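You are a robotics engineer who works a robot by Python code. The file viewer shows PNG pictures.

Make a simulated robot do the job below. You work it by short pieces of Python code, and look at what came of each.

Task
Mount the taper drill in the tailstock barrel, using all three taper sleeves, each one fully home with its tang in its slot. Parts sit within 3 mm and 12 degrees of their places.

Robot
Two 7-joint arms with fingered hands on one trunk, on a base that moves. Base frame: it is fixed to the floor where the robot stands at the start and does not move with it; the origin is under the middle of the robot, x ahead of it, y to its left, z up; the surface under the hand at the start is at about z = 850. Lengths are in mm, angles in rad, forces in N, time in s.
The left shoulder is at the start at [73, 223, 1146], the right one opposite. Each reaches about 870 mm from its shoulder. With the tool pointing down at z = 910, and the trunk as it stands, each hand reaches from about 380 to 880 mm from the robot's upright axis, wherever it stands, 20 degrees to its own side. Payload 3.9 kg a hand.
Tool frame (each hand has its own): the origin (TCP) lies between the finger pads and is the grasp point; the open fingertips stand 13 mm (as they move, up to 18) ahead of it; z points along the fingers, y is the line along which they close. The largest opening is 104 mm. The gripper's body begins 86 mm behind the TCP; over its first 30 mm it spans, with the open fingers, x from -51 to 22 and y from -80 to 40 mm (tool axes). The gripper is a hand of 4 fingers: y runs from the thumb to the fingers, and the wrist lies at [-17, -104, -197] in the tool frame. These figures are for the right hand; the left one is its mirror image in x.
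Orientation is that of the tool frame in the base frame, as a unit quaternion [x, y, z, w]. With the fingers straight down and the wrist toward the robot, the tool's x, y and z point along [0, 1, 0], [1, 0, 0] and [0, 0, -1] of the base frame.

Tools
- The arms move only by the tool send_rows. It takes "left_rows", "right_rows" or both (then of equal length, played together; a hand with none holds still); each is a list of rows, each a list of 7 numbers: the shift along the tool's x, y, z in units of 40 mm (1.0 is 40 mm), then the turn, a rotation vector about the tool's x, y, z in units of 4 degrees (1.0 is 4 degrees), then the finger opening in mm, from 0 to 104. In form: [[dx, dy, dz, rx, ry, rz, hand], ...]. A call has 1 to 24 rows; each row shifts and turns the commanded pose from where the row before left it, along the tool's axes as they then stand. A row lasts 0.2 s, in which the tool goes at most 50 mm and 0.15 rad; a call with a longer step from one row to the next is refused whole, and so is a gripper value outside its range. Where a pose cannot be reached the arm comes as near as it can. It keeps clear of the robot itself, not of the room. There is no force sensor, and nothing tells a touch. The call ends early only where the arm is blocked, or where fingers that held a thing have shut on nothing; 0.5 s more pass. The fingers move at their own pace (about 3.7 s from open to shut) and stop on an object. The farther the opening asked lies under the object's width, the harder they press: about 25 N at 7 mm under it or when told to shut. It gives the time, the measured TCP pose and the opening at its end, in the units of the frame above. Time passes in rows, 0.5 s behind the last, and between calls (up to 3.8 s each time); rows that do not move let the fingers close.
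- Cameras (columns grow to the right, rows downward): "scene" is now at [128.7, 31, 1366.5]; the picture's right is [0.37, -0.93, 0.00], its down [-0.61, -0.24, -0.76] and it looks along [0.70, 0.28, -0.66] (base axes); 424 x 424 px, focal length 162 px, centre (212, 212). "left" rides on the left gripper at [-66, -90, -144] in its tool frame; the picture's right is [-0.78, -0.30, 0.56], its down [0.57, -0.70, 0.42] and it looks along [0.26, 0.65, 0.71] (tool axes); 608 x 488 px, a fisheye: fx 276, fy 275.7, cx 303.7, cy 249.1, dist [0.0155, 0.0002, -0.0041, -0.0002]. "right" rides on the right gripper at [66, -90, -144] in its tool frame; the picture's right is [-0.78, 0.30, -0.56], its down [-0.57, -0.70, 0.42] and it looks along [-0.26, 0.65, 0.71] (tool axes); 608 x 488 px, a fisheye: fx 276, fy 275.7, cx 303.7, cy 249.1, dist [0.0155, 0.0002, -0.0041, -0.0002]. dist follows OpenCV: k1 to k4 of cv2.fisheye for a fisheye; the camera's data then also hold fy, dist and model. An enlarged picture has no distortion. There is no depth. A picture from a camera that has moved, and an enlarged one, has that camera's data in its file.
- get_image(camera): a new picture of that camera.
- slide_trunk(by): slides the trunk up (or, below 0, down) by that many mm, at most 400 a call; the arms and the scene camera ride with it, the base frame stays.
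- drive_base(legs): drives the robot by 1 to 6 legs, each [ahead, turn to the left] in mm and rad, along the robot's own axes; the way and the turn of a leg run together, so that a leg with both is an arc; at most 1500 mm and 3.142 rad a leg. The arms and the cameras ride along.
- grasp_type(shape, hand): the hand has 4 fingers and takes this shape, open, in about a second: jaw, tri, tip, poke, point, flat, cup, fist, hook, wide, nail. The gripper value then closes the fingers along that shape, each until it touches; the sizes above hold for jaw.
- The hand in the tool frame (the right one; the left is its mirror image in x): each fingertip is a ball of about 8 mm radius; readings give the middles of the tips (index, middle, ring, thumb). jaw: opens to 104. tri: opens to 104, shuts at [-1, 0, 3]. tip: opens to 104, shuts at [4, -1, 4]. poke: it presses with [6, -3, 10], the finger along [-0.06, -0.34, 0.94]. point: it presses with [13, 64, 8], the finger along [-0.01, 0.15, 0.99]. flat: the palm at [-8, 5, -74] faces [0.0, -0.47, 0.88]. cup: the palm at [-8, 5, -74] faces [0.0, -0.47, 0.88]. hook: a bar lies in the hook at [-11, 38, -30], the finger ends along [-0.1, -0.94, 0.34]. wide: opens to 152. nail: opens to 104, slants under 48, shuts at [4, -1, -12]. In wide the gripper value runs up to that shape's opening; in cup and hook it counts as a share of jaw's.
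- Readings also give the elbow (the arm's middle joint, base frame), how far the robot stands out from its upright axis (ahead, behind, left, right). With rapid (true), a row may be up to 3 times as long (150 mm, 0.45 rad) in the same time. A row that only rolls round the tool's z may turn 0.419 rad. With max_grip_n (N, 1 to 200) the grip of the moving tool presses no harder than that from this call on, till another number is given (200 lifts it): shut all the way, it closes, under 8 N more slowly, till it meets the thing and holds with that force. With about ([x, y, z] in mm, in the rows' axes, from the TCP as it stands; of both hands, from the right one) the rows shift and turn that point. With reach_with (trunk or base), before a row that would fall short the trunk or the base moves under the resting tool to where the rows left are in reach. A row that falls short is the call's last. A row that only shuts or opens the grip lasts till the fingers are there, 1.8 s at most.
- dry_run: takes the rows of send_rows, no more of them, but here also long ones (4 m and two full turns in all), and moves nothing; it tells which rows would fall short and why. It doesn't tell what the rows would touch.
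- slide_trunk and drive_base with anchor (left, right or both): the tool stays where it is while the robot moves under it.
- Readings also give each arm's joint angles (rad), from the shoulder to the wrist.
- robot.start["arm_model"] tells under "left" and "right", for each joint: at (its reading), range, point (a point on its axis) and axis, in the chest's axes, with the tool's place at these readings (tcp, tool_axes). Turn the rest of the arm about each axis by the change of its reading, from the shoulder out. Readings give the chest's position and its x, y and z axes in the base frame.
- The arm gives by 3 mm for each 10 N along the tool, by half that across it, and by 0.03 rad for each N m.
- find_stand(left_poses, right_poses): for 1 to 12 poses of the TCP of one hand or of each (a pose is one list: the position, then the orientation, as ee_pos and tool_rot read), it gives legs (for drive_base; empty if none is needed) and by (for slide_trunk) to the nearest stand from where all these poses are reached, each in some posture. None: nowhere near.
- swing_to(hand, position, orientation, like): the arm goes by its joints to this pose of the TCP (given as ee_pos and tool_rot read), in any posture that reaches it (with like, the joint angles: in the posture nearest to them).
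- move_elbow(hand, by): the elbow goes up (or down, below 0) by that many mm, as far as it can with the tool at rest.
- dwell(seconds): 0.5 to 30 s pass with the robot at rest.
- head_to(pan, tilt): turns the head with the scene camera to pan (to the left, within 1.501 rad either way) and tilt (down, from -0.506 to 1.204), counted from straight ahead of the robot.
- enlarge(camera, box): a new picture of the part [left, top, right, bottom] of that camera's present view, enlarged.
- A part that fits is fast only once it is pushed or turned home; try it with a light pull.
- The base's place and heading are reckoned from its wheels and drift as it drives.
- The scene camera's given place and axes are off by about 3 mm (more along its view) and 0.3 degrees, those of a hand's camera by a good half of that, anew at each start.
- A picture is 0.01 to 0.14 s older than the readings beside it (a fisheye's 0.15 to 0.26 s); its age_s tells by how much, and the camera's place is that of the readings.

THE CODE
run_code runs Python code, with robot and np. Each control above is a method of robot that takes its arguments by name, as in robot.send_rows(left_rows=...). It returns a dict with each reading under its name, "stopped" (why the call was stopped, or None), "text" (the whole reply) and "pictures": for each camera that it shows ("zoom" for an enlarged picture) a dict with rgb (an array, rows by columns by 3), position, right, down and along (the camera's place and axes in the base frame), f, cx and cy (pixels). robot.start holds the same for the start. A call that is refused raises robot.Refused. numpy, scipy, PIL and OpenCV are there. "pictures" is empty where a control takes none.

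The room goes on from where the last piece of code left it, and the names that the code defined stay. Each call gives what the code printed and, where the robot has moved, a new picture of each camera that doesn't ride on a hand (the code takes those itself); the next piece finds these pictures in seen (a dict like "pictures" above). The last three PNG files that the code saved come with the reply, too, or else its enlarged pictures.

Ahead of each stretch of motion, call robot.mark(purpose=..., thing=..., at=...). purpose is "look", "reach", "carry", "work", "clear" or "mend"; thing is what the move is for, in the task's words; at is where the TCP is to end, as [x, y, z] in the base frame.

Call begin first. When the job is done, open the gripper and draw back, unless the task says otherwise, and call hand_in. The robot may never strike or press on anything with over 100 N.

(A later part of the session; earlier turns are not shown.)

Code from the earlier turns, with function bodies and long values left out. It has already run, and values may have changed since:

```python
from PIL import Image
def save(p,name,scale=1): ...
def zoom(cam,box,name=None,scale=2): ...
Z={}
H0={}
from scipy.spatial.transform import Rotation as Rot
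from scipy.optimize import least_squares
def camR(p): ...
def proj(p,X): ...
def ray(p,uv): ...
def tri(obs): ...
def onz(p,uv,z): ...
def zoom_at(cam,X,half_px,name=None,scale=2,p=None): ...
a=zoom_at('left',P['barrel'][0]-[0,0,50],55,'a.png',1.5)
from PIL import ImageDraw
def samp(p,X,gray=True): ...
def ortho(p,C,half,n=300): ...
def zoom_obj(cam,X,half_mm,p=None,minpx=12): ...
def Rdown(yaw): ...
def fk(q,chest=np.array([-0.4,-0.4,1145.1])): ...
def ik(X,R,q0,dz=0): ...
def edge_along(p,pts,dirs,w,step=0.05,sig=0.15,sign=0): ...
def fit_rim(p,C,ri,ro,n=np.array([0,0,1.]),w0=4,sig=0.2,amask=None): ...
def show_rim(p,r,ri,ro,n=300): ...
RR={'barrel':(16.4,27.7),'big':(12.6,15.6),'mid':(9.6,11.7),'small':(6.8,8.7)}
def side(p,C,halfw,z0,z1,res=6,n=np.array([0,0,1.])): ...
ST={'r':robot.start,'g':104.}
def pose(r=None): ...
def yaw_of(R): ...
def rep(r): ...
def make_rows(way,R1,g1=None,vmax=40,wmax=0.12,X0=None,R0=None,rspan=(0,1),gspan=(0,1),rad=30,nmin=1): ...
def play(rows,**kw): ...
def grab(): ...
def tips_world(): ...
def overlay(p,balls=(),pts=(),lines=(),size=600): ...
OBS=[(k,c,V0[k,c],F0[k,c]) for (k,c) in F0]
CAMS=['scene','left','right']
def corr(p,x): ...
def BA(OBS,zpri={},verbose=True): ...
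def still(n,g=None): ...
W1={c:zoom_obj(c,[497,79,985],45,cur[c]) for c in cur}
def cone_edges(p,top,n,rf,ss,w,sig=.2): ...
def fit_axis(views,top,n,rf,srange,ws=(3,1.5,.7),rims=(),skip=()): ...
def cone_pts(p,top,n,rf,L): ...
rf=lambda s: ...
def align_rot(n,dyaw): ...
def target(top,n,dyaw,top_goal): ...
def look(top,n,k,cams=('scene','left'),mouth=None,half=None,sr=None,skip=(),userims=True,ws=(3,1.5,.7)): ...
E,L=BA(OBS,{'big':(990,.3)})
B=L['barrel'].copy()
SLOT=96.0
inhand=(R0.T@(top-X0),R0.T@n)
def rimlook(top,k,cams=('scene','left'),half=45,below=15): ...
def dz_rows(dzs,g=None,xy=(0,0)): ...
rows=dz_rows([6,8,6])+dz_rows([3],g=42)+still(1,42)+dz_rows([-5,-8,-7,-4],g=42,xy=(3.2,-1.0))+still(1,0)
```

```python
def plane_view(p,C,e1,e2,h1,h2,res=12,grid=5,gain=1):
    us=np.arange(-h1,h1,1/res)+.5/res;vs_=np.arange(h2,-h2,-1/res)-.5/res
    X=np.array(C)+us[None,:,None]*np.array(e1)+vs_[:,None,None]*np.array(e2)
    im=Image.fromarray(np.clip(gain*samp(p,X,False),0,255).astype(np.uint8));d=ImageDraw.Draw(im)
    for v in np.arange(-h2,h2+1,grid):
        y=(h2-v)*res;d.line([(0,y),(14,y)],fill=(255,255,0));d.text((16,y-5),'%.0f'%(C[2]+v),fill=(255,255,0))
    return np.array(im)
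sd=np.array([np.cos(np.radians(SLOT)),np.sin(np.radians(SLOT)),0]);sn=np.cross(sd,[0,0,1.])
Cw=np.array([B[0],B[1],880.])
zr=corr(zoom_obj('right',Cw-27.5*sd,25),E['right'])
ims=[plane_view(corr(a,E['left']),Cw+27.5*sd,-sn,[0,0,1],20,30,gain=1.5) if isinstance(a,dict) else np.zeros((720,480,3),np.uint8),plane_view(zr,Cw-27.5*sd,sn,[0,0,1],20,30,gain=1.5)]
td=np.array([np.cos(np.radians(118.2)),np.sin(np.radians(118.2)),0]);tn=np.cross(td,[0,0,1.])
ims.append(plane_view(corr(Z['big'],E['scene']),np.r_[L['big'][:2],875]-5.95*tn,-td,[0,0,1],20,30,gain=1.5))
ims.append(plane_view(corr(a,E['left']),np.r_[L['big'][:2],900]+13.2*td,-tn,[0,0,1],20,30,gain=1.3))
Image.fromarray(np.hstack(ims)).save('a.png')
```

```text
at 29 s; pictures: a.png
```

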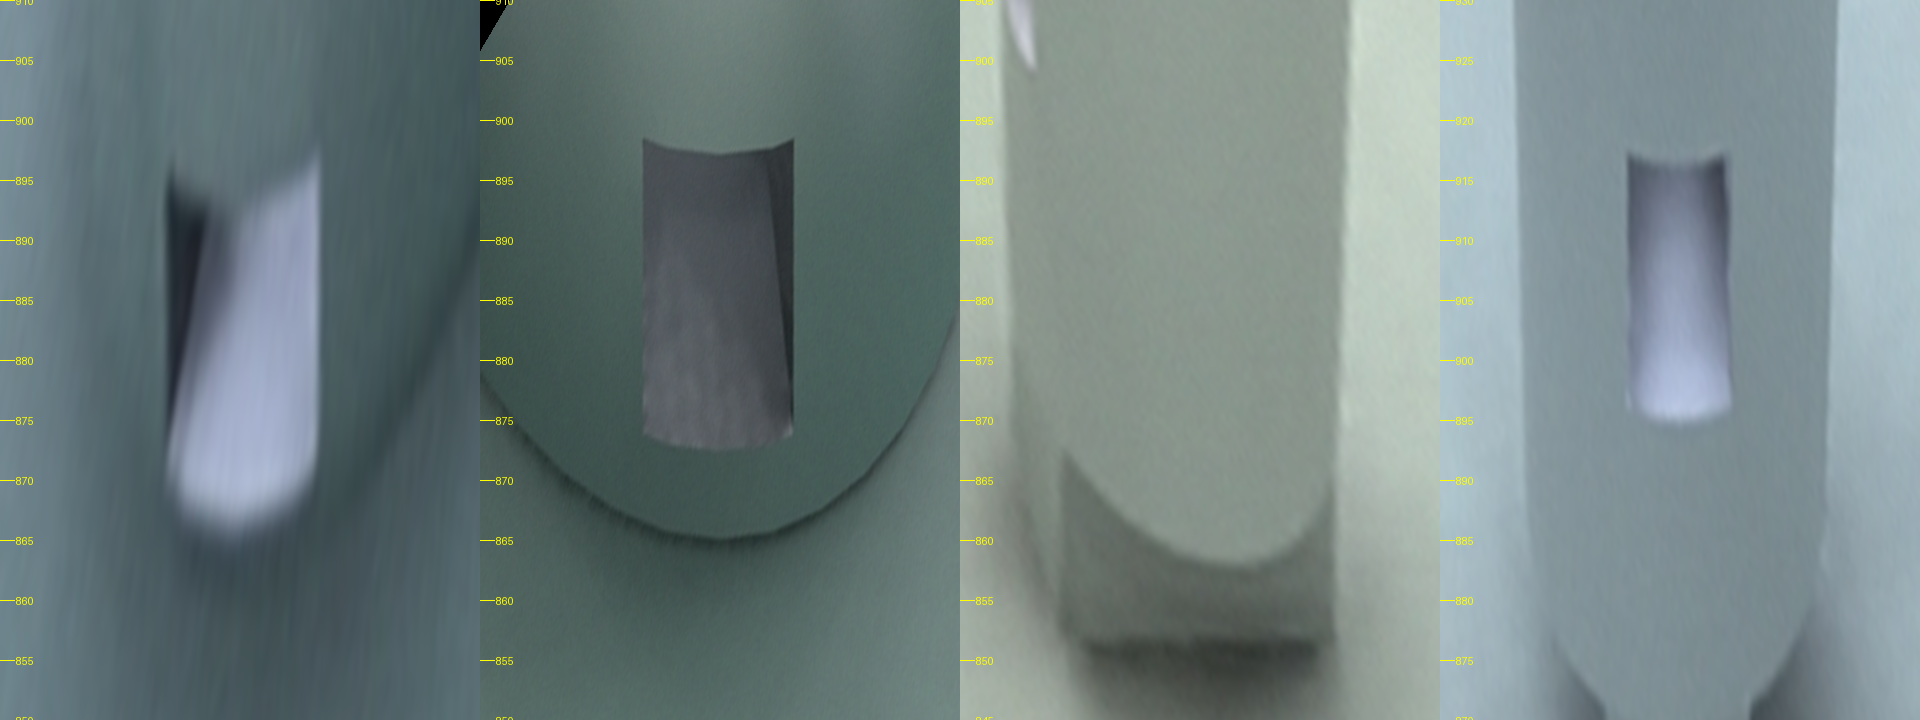

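```python
print('in hand',inhand)
def clearance(rows,obst,X=None,R=None):
    if X is None:X,R=pose()
    boxes=[([-25,-55,-45],[25,55,13]),([-25,-69,-129],[51,75,-20]),([-40,-140,-240],[60,20,-110]),([-90,-115,-175],[-40,-65,-120])];best=(1e9,None)
    for i,w in enumerate(rows):
        X=X+R@(np.array(w[:3])*40);R=R@Rot.from_rotvec(np.radians(np.array(w[3:6])*4)).as_matrix()
        q=(obst-X)@R
        for j,(l,h) in enumerate(boxes):
            d=np.linalg.norm(np.maximum(0,np.maximum(np.array(l)-q,q-np.array(h))),axis=1).min()
            if d<best[0]:best=(round(d,1),i,j)
    return best
drill_pts=np.array([[614.5,163,z] for z in range(900,1029,4)])
robot.mark(purpose='work',thing='large taper sleeve',at=[450,220.8,1000.5])
r=play(dz_rows([-3,-3,-2,-1.5])+still(1,44),max_grip_n=200)
rimlook([B[0],B[1],1010.4],'big',below=0)
X0,R0=pose();R1=Rdown(15);M=L['mid'];G=M-R1@np.array([1.0,1.7,-4])
rows=make_rows([X0+[0,0,48],[G[0]-10,G[1]+3,1045],G+[0,0,32]],R1,44,rad=[24,35],rspan=(.1,.85),wmax=.14,vmax=30);print(len(rows),clearance(rows,drill_pts),ST['path'])
print(robot.dry_run(left_rows=rows)['text'])
```

```text
in hand (array([-0.95, -0.28, -4.36]), array([-0.03,  0.  , -1.  ]))
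t 31.5 stopped None pos [448.7 220.5 997.9] yaw -66.10 z-axis(deg) [-1.45 -0.89] grip 44.2
  tips [[-8.9, 29.8, 3.9], [11.1, 29.7, 4.3], [30.2, -6.9, -53.3], [-0.3, -30.4, 2.6]] q [0.246, 1.389, 0.014, 2.288, 1.843, -1.264, -0.328] chest [-0.6, -0.2, 1146.1]
scene C [ 449.46  220.48 1010.4 ] sc 1.001 ang 97.6 | on barrel axis [ 449.36  220.42 1010.51]
left C [ 450.43  220.25 1010.4 ] sc 1.003 ang 98.0 | on barrel axis [ 449.52  220.81 1011.69]
tri (array([ 449.87,  220.47, 1010.53]), array([0.39, 0.39]))
17 (np.float64(33.5), 9, 0) [[ 448.7   220.5  1000.6 ]
 [ 448.7   220.5  1008.7 ]
 [ 448.71  220.5  1022.2 ]
 [ 452.8   220.73 1037.61]
 [ 466.5   221.51 1045.32]
 [ 482.65  222.43 1045.7 ]
 [ 498.82  223.35 1045.6 ]
 [ 514.99  224.27 1045.5 ]
 [ 531.16  225.19 1045.4 ]
 [ 547.33  226.11 1045.31]
 [ 563.5   227.03 1045.21]
 [ 579.46  227.77 1042.92]
 [ 593.38  227.96 1034.93]
 [ 602.43  227.47 1021.66]
 [ 606.26  226.7  1008.77]
 [ 607.95  226.19 1000.86]
 [ 608.52  226.03  998.23]]
every row is in reach
left fingertips at the last pose, as now bent (base frame): [[642.0, 225.0, 994.0], [636.0, 245.0, 994.0], [596.0, 253.0, 1052.0], [580.0, 218.0, 995.0]]
at 32 s; pictures: scene, a.png, b.png
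```

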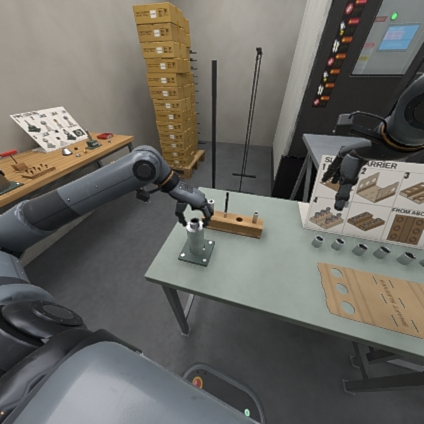

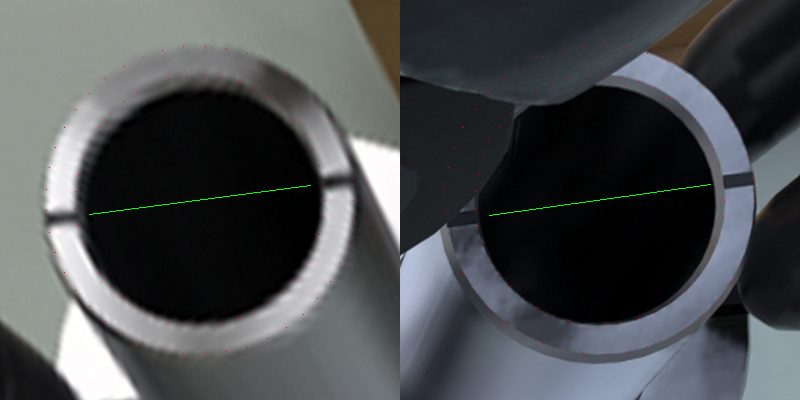

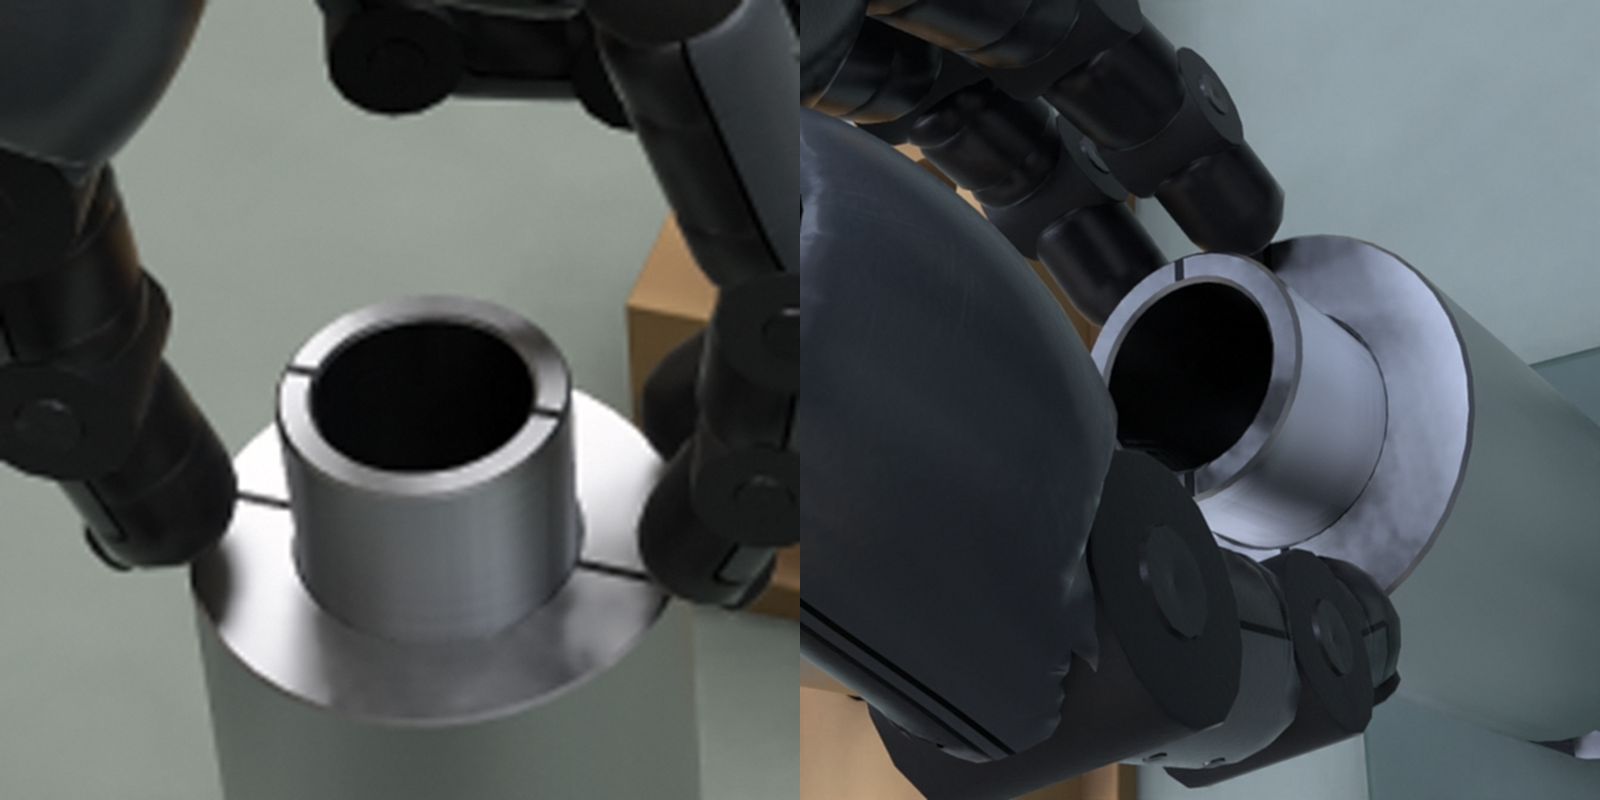

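```python
G=M-R1@np.array([0,0.7,-4])
rows=make_rows([X0+[0,0,46],[G[0],G[1],1040],G],R1,42,rad=[24,42],rspan=(.09,.8),wmax=.145,vmax=30);print(len(rows),clearance(rows,drill_pts),G)
robot.mark(purpose='reach',thing='middle taper sleeve',at=G.tolist())
r=play(rows)
cur=grab()
z=zoom_obj('left',M,22,cur['left']);r=fit_rim(z,M,*RR['mid'],w0=2.5);print(r);zm,rm=z,r
top,n=look(M,np.array([0,0,1.]),'mid',cams=('scene','left','right'),sr=(20,68))
X,R=pose();print('in hand',R.T@(top-X))
```

```text
17 (np.float64(30.0), 8, 0) [609.22 227.25 966.23]
t 35.3 stopped None pos [611.8 226.1 965.3] yaw 14.95 z-axis(deg) [0.3 0.2] grip 42.1
  tips [[-9.1, 29.2, 4.0], [11.5, 28.9, 4.0], [30.2, -6.9, -53.3], [0.3, -30.8, 2.8]] q [0.813, 1.122, -0.757, 2.04, 0.766, -1.489, 1.229] chest [-0.4, -0.2, 1146.1]
{'C': array([611.16, 229.56, 970.23]), 'sc': np.float64(1.0247085785364307), 'ang': np.float64(15.875), 'm': [np.float64(16.0), np.float64(195.75)], 'rms': np.float64(0.06404875530426413)}
scene {'C': array([611.93, 228.86, 970.23]), 'sc': np.float64(1.0183866434888023), 'ang': np.float64(115.0), 'm': [np.float64(111.25), np.float64(298.75)], 'rms': np.float64(0.1300811613428543)}
left {'C': array([610.14, 228.04, 970.23]), 'sc': np.float64(1.0156971980590312), 'ang': np.float64(16.25), 'm': [np.float64(16.5), np.float64(196.0)], 'rms': np.float64(0.08157483342959004)}
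right {'C': array([609.89, 228.29, 970.23]), 'sc': np.float64(1.0080268266634427), 'ang': np.float64(15.625), 'm': [np.float64(15.75), np.float64(195.5)], 'rms': np.float64(0.06457658469114413)}
top [609.3  227.15 971.65] lean(deg) [ 0.2  -0.04] dr -0.04 inliers [(0, -1, 45), (0, 1, 48), (1, -1, 27), (1, 1, 49), (2, -1, 37), (2, 1, 48)]
bottom [608.9  227.23 859.65]
in hand [ 1.67 -2.11 -6.35]
at 35 s; pictures: scene, a.png
```

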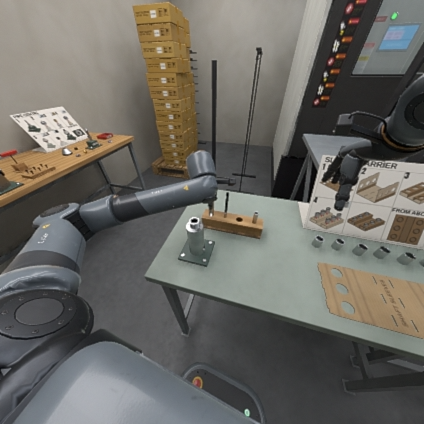

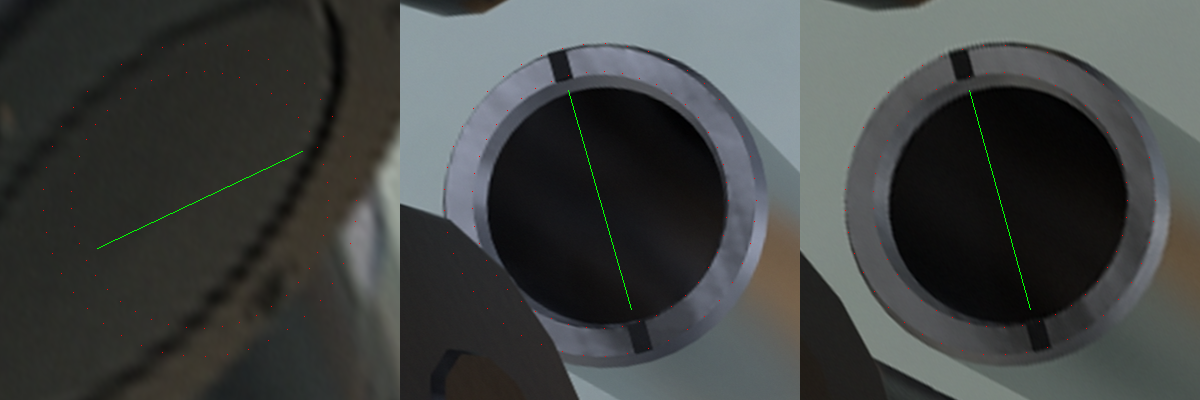

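```python
MC=np.array([[-0.7758,-0.297,0.5566],[0.5734,-0.7002,0.4255],[0.2633,0.6492,0.7136]]);u_,_,vt_=np.linalg.svd(MC);MC=u_@vt_
def camtool(p,off=None):
    R=camR(p).T@MC;return p['position']-R@(OFF if off is None else off),R
pb=OBS[-1][2];offs=[]
for p,Xr in ((H0['left'],[461.4,393.1,1184.1]),(OBS[-2][2],[497.7,79.3,1024.8]),(W1['left'],[495.1,79.3,985.2]),(pb,[449.5,222.2,1136.3]),(zm,[611.8,226.1,965.3])):
    _,R=camtool(p,np.zeros(3));offs.append(R.T@(p['position']-Xr));print(offs[-1])
OFF=np.mean(offs,0);print(OFF)
X,R=camtool(W1['left']);print('big on table',R.T@(np.array([496.05,78.9,990.1])-X))
X,R=camtool(pb);print('big hover',R.T@(np.array([448.57,222.08,1140.68])-X))
X,R=camtool(zm);print(X,'mid now',R.T@(np.array([610.14,228.04,970.23])-X),R.T@(M-X))
```

```text
[ -65.32  -90.47 -144.4 ]
[ -64.62  -90.   -144.26]
[ -64.81  -89.2  -144.52]
[ -65.75  -90.36 -143.7 ]
[ -64.19  -89.87 -146.  ]
[ -64.94  -89.98 -144.58]
big on table [ 0.22  0.21 -4.95]
big hover [-0.14  0.11 -5.24]
[611.71 226.85 966.72] mid now [ 1.57 -1.19 -3.51] [ 1.05 -1.58 -3.51]
at 35 s; pictures: none, as the robot has not moved
```

```python
r=play([[1.2/40,-1.6/40,0.2/40,0,0,0,34.]]+still(1,0))
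top,n=look(M,np.array([0,0,1.]),'mid',cams=('left','right'),sr=(20,68))
X,R=pose();print('in hand',R.T@(top-X))
Image.open('a.png').save('a1.png');Image.open('b.png').save('b1.png')
```

```text
t 37.6 stopped None pos [609.3 227.2 965.9] yaw 14.95 z-axis(deg) [0.39 0.13] grip 9.7
  tips [[-7.5, 18.9, 5.1], [11.2, 1.1, -1.0], [30.2, -6.3, -59.0], [2.3, -13.1, 0.9]] q [0.806, 1.129, -0.754, 2.049, 0.764, -1.487, 1.23] chest [-0.4, -0.3, 1146.1]
left {'C': array([611.22, 226.66, 970.23]), 'sc': np.float64(0.9890505195138567), 'ang': np.float64(38.0), 'm': [np.float64(38.5), np.float64(217.5)], 'rms': np.float64(0.2638907325424569)}
right {'C': array([608.66, 229.38, 970.23]), 'sc': np.float64(0.9910678098323776), 'ang': np.float64(7.5), 'm': [np.float64(3.75), np.float64(191.25)], 'rms': np.float64(0.19458578990971098)}
top [604.61 218.73 982.75] lean(deg) [-4.02 -3.64] dr -0.05 inliers [(0, -1, 23), (0, 1, 21), (1, -1, 13), (1, 1, 22)]
bottom [612.46 225.85 871.26]
in hand [ -6.97  -6.6  -16.9 ]
at 38 s; pictures: scene, b.png, a1.png, b1.png
```

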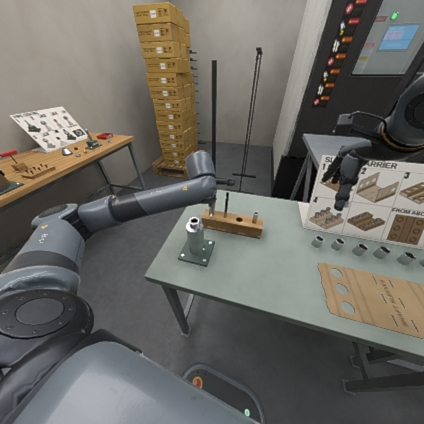

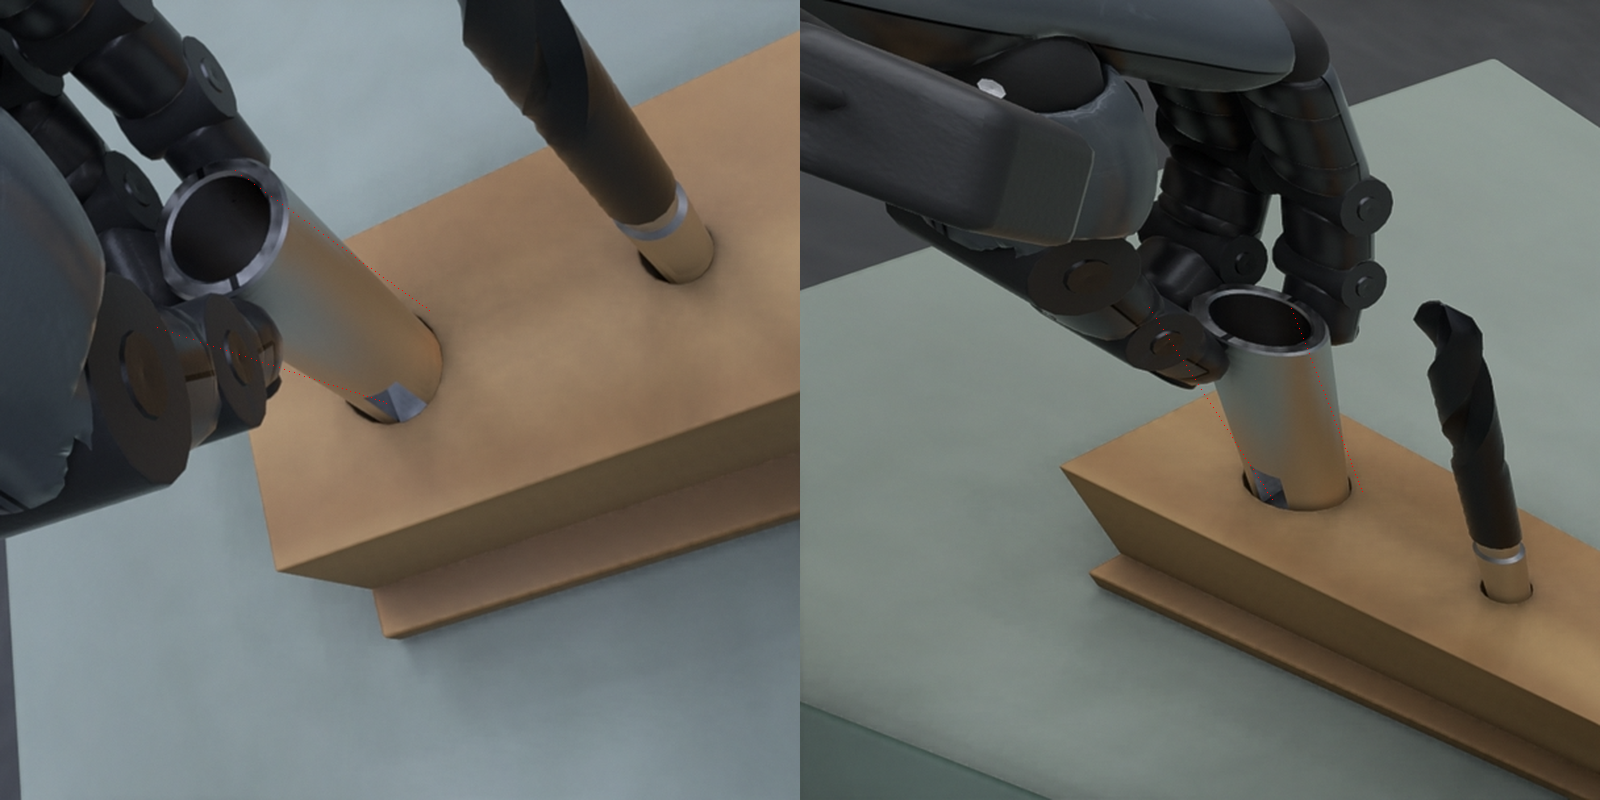

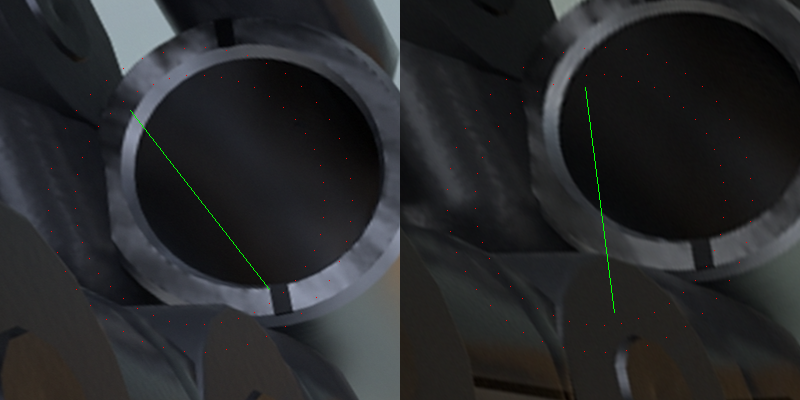

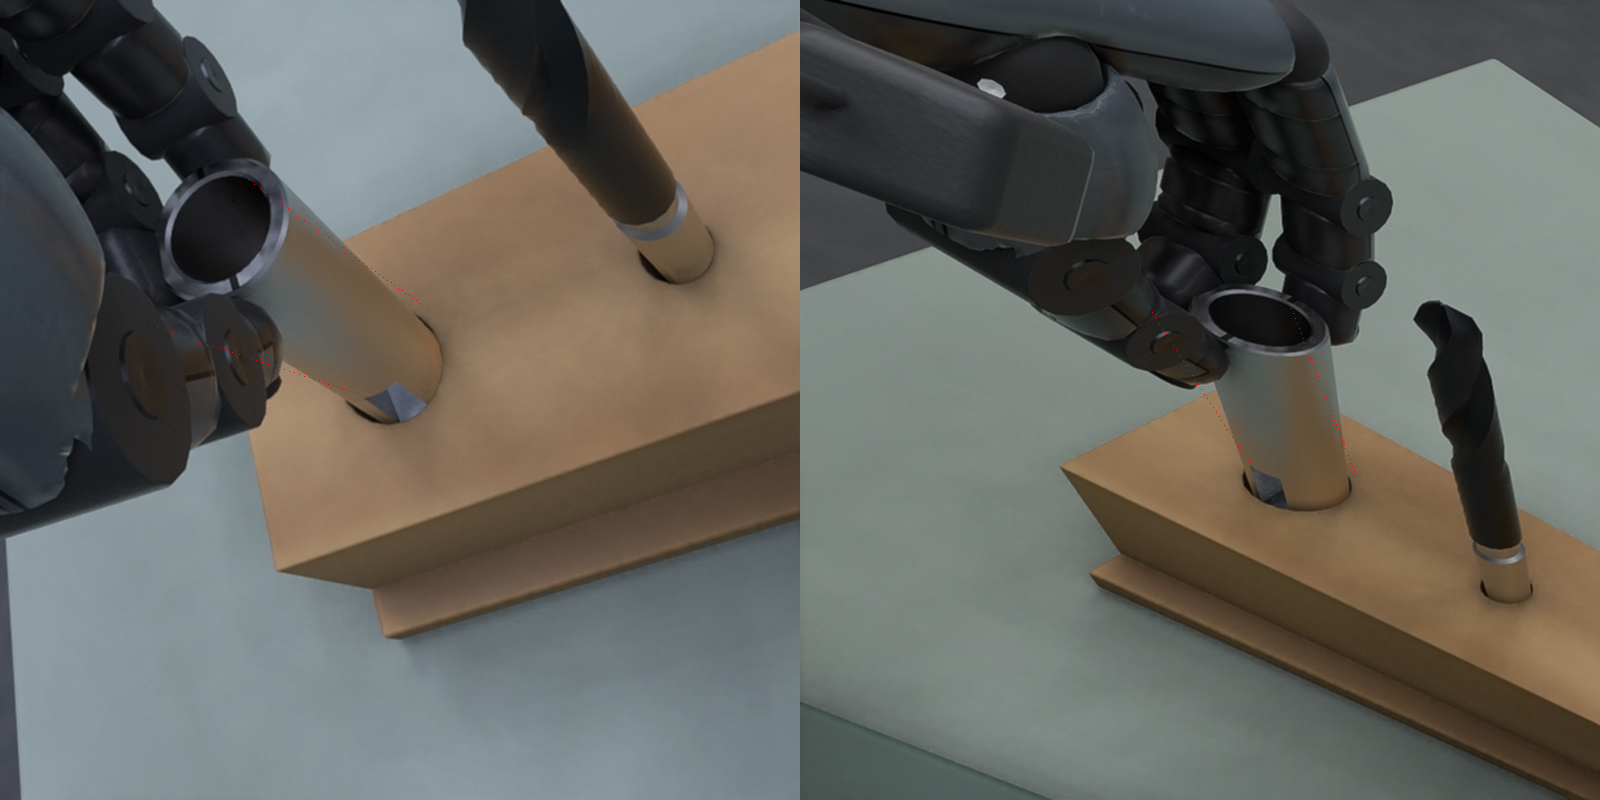

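```python
robot.mark(purpose='mend',thing='middle taper sleeve',at=[609.5,225.3,965])
r=play(still(1,32)+[[-2.0/40,0,0.8/40,0,0,0,32.]])
top,n=look(M,np.array([0,0,1.]),'mid',cams=('left','right'),sr=(20,68))
X,R=pose();print('in hand',R.T@(top-X));X,R=camtool(ST['cur']['left']);print(X,'by cam',R.T@(ST['rims'][0][1]['C']-X),R.T@(top-X))
Image.open('b.png').save('b2.png')
```

```text
t 39.4 stopped None pos [609.8 225.5 965.5] yaw 14.95 z-axis(deg) [0.21 0.27] grip 32.5
  tips [[-8.4, 23.7, 4.5], [11.3, 24.0, 4.3], [29.7, -6.8, -53.8], [1.2, -25.0, 3.5]] q [0.81, 1.124, -0.757, 2.046, 0.764, -1.491, 1.23] chest [-0.5, -0.3, 1146.1]
left {'C': array([610.49, 223.05, 970.23]), 'sc': np.float64(1.0051047203318488), 'ang': np.float64(173.25), 'm': [np.float64(169.5), np.float64(357.0)], 'rms': np.float64(0.28902340696278017)}
right {'C': array([610.08, 223.26, 970.23]), 'sc': np.float64(0.9968195344005466), 'ang': np.float64(3.625), 'm': [np.float64(1.5), np.float64(185.75)], 'rms': np.float64(0.2893836481783909)}
top [610.06 222.55 971.04] lean(deg) [ 2.71 -0.57] dr -0.10 inliers [(0, -1, 22), (0, 1, 25), (1, -1, 30), (1, 1, 21)]
bottom [604.76 223.65 859.18]
in hand [-2.9  -0.49 -5.56]
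[609.59 225.79 965.54] by cam [-2.86  0.16 -4.7 ] [-3.23 -0.38 -5.51]
at 39 s; pictures: scene, a.png, b.png, b2.png
```

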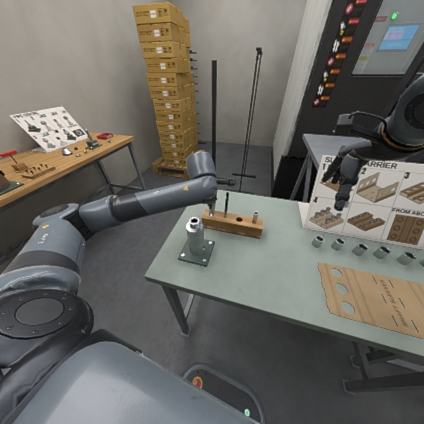

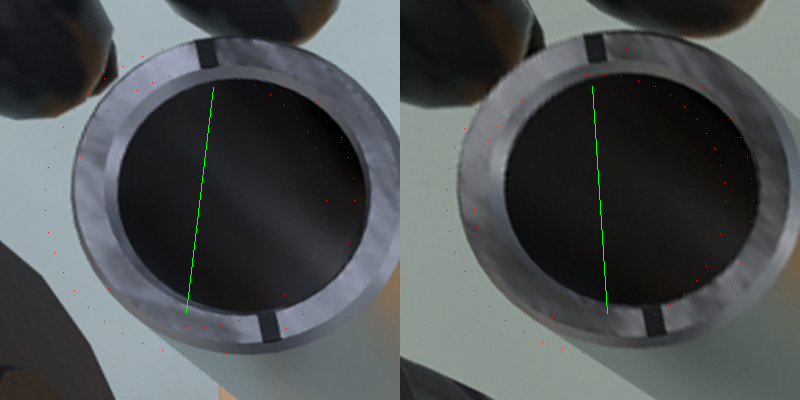

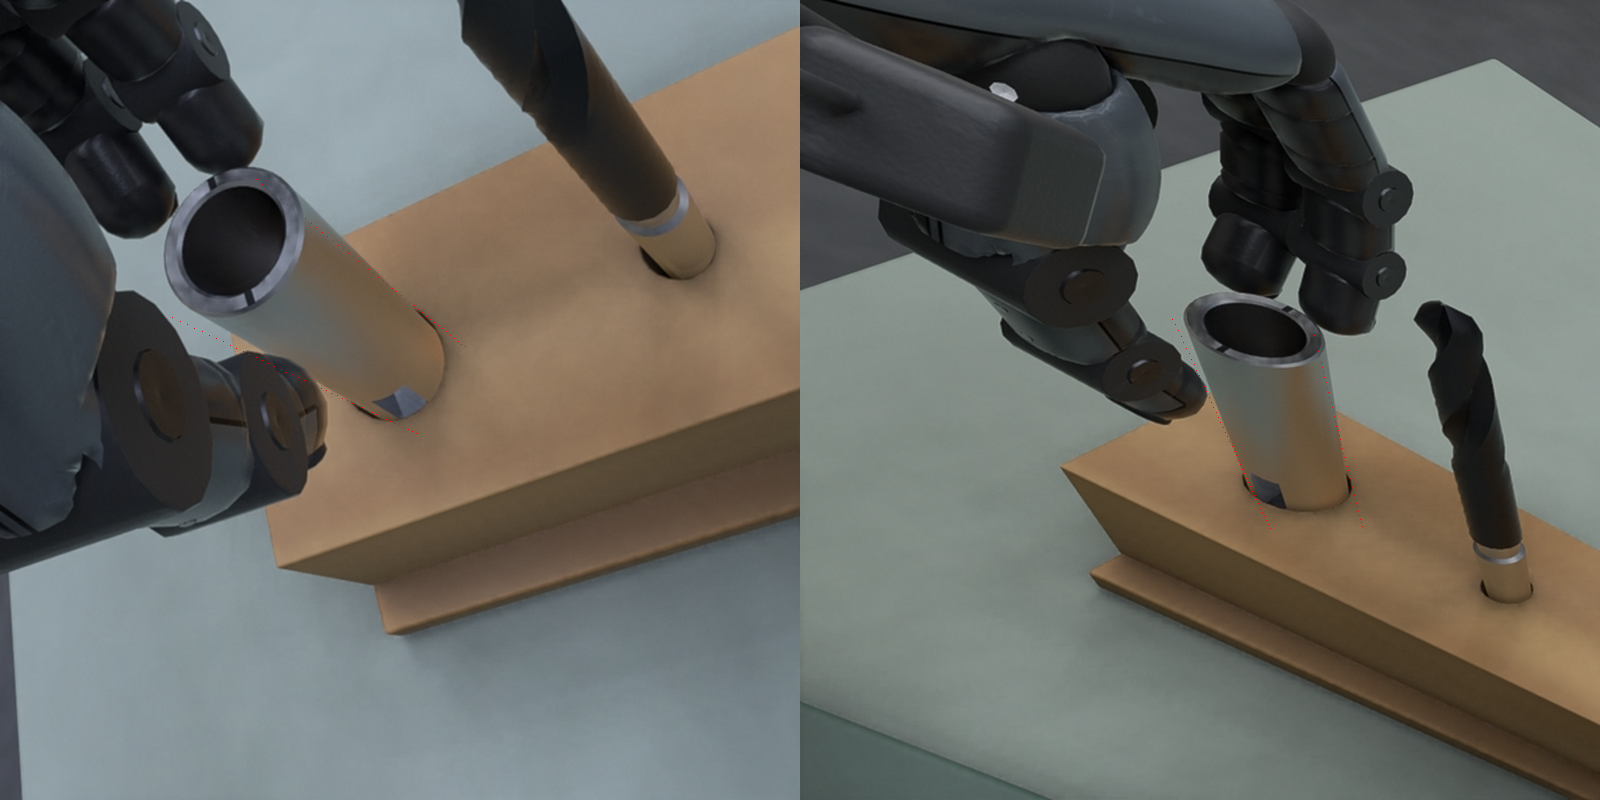

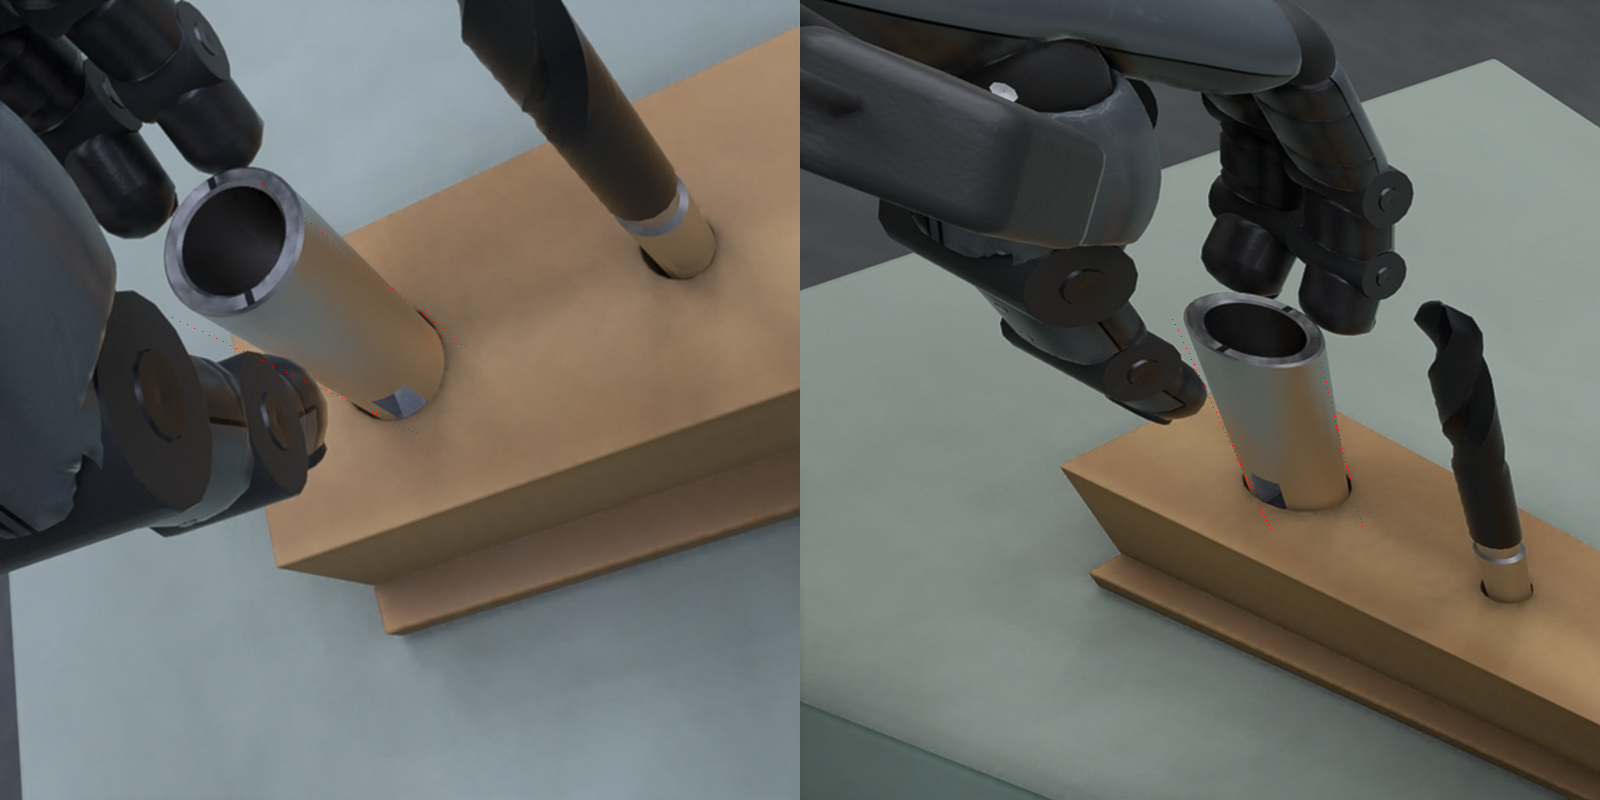

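```python
def unit(v): v=np.array(v,float);return v/np.linalg.norm(v)
top,n=look(np.array([611.3,220.3,970]),unit([.015,-.075,1]),'mid',cams=('left','right'),sr=(20,68))
top,n=look(top,n,'mid',cams=('left','right'),sr=(20,68),ws=(1.2,.6))
vs=[corr(zoom_obj(c,top-45*n,55),E[c]) for c in CAMS]
top,n=fit_axis(vs,top,n,lambda s:12.36-.0251*s,(20,68),ws=(1.2,.6),rims=ST['rims'])
X,R=pose();print('in hand',R.T@(top-X));X,R=camtool(ST['cur']['left']);print(X,'by cam',R.T@(top-X),np.degrees(R.T@n))
```

```text
left {'C': array([611.19, 220.51, 970.02]), 'sc': np.float64(1.0222086923153992), 'ang': np.float64(13.125), 'm': [np.float64(12.0), np.float64(194.25)], 'rms': np.float64(0.06989714192595287)}
right {'C': array([611.17, 221.56, 970.1 ]), 'sc': np.float64(1.0181628726616183), 'ang': np.float64(12.25), 'm': [np.float64(11.25), np.float64(193.25)], 'rms': np.float64(0.09977704022487277)}
top [608.78 217.7  974.72] lean(deg) [ 1.69 -5.18] dr -0.14 inliers [(0, -1, 27), (0, 1, 48), (1, -1, 43), (1, 1, 48)]
bottom [605.48 227.83 863.22]
left {'C': array([608.92, 217.6 , 974.7 ]), 'sc': np.float64(0.9824375553427984), 'ang': np.float64(13.25), 'm': [np.float64(12.75), np.float64(193.75)], 'rms': np.float64(0.057419844474217996)}
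right {'C': array([608.89, 217.69, 974.71]), 'sc': np.float64(0.9977430057129226), 'ang': np.float64(12.75), 'm': [np.float64(12.25), np.float64(193.25)], 'rms': np.float64(0.0679536673991672)}
top [608.82 217.53 974.87] lean(deg) [ 1.87 -5.21] dr -0.15 inliers [(0, -1, 38), (0, 1, 48), (1, -1, 46), (1, 1, 48)]
bottom [605.17 227.72 863.39]
top [609.54 218.61 973.5 ] lean(deg) [ 1.39 -5.89] dr -0.04 inliers [(0, -1, 38), (0, 1, 50), (1, -1, 21), (1, 1, 11), (2, -1, 48), (2, 1, 49)]
in hand [-6.56 -1.99 -8.03]
[609.59 225.79 965.54] by cam [-6.89 -1.9  -7.99] [ -5.85   0.05 -57.  ]
at 39 s; pictures: a.png, b.png
```

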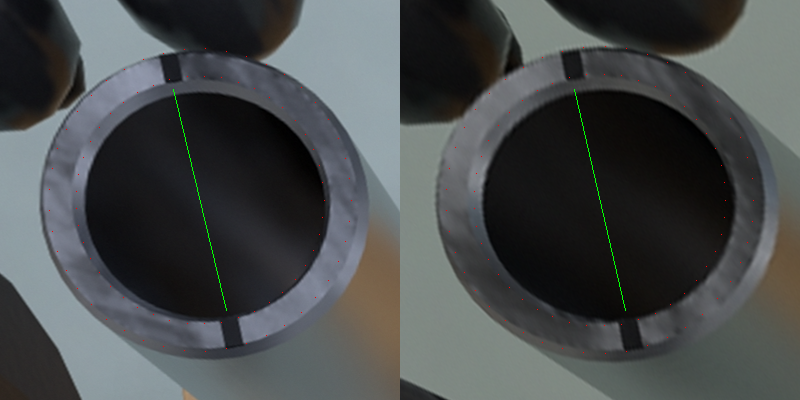

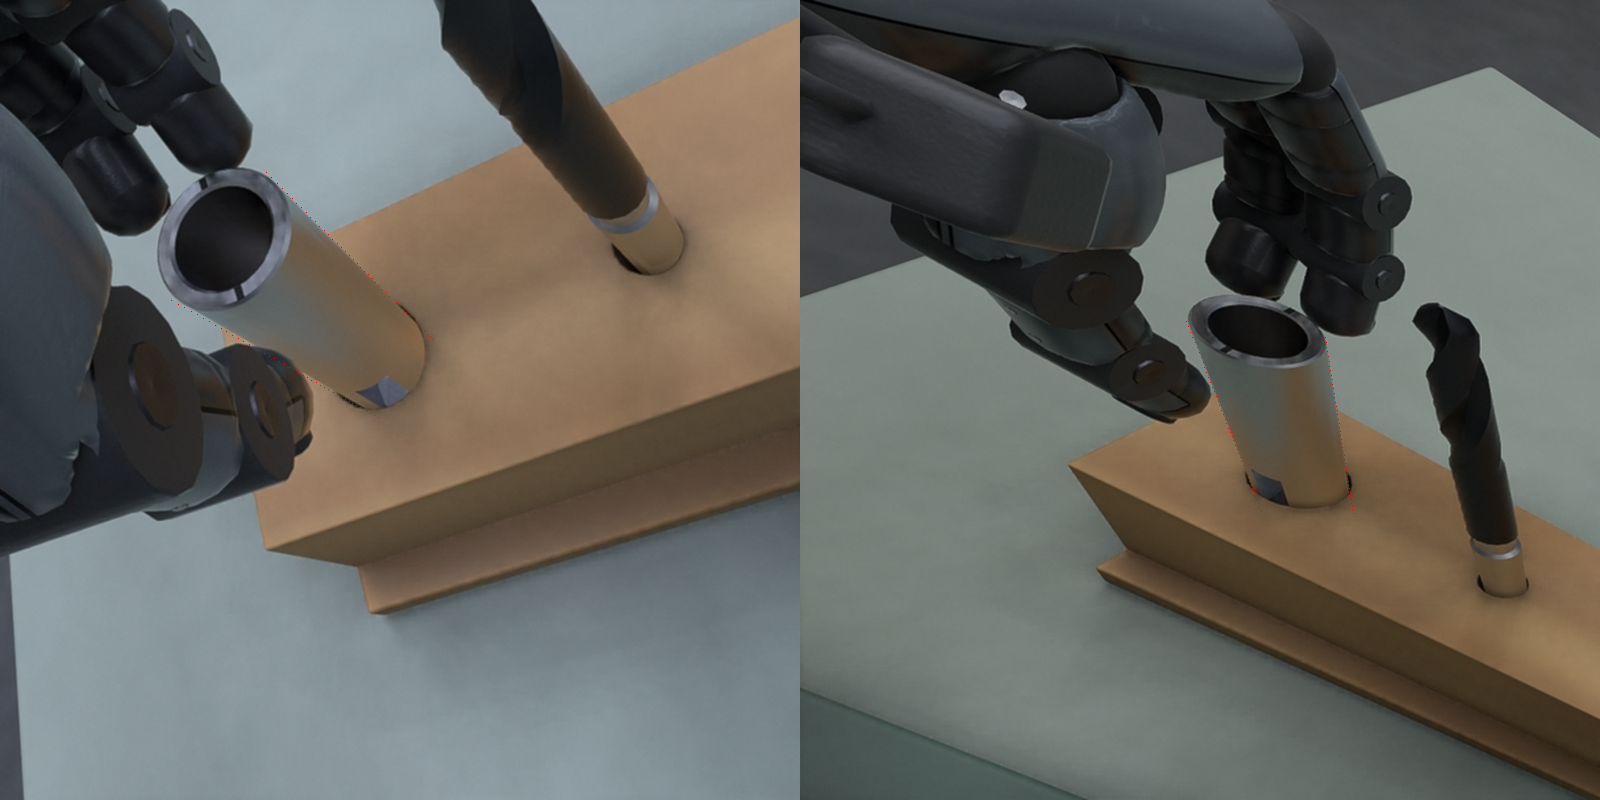

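```python
import inspect
_fit_axis=fit_axis
def fit_axis(views,top,n,rf,srange,ws=(3,1.5,.7),rims=(),skip=(),zw=None):
    top=np.array(top,float);n=np.array(n,float);z0=top[2];zw=ST.get('zw',.01) if zw is None else zw
    for w in ws:
        dat=[]
        for i,p in enumerate(views):
            sr=srange[i] if np.ndim(srange[0]) else srange
            for Ee,ss,sg in cone_edges(p,top,n,rf,np.linspace(*sr,50),w):
                if (i,sg) in skip or len(ss)==0:continue
                d=Ee-p['position'];dat.append((p['position'],d/np.linalg.norm(d,axis=1)[:,None],ss,sg,i))
        fz=0 if zw>=10 else 1
        def parts(x):
            T=top+[x[0],x[1],fz*x[5]];N=unit([x[2]/100,x[3]/100,1]);res=[]
            for pos,d,ss,sg,i in dat:
                m=np.cross(d,N);m/=np.linalg.norm(m,axis=1)[:,None];res.append(sg*(m@(pos-T))-rf(ss)-x[4])
            for p,r in rims:
                d=unit(r['C']-p['position']);res.append(np.tile(np.cross(T-p['position'],d),12))
            res.append(np.array([x[4]*1.,x[5]*zw]))
            return res
        s=least_squares(lambda x:np.concatenate(parts(x)),[0,0,100*n[0]/n[2],100*n[1]/n[2],0,0],loss='cauchy',f_scale=max(.15,w/6));x=s.x
        info=[(d[4],d[3],int((np.abs(q)<.3).sum())) for d,q in zip(dat,parts(x))]
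        top=top+[x[0],x[1],fz*x[5]];n=unit([x[2]/100,x[3]/100,1])
    print('top',top,'lean(deg)',np.degrees(n[:2]),'dr %.2f'%x[4],'inliers',info)
    return top,n
top,n=fit_axis(vs,[611.2,220.7,970.2],unit([.016,-.08,1]),lambda s:12.36-.0251*s,[(40,68),(15,68),(15,68)],ws=(2,1.2,.6),rims=ST['rims'],zw=10)
R1=align_rot(n,0).T@Rdown(15);G=top-R1@np.array([1.7,0.8,-4.8])
Xc,Rc=camtool(ST['cur']['left']);print(G,Xc)
robot.mark(purpose='mend',thing='middle taper sleeve',at=G.tolist())
r=play(make_rows([G],R1,28,X0=Xc,R0=Rc,vmax=5,wmax=.06)+still(1,13.5))
ST['zw']=10
top,n=look(top,n,'mid',cams=('left','right'),sr=(20,68),ws=(2,1.2,.6))
X,R=camtool(ST['cur']['left']);print(X,'by cam',R.T@(top-X),np.degrees(R.T@n))
```

```text
top [611.2  220.34 970.2 ] lean(deg) [ 3.07 -4.68] dr -0.05 inliers [(0, -1, 49), (0, 1, 49), (1, -1, 38), (1, 1, 1), (2, -1, 37), (2, 1, 42)]
[610.6  218.89 965.29] [609.59 225.79 965.54]
t 41.2 stopped None pos [610.9 219.4 966.1] yaw 15.13 z-axis(deg) [-3.15  4.72] grip 18.8
  tips [[-7.9, 17.2, 2.2], [10.4, 15.3, 2.6], [30.1, -6.8, -58.2], [-0.9, -14.7, 2.3]] q [0.892, 1.065, -0.817, 1.991, 0.77, -1.59, 1.197] chest [-0.3, -0.2, 1146.1]
left {'C': array([613.04, 221.39, 970.19]), 'sc': np.float64(1.0032835712916803), 'ang': np.float64(9.75), 'm': [np.float64(9.0), np.float64(190.5)], 'rms': np.float64(0.02907709845516049)}
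right {'C': array([614.09, 221.86, 970.17]), 'sc': np.float64(0.9946959897917437), 'ang': np.float64(10.25), 'm': [np.float64(7.25), np.float64(193.25)], 'rms': np.float64(0.12244162060792885)}
top [613.94 221.81 970.2 ] lean(deg) [ 3.61 -4.69] dr -0.02 inliers [(0, -1, 35), (0, 1, 49), (1, -1, 39), (1, 1, 50)]
bottom [606.89 230.98 858.8 ]
[610.94 219.58 963.9 ] by cam [ 1.93  3.28 -6.25] [ -0.26   0.46 -57.29]
at 41 s; pictures: scene, a.png, b.png
```

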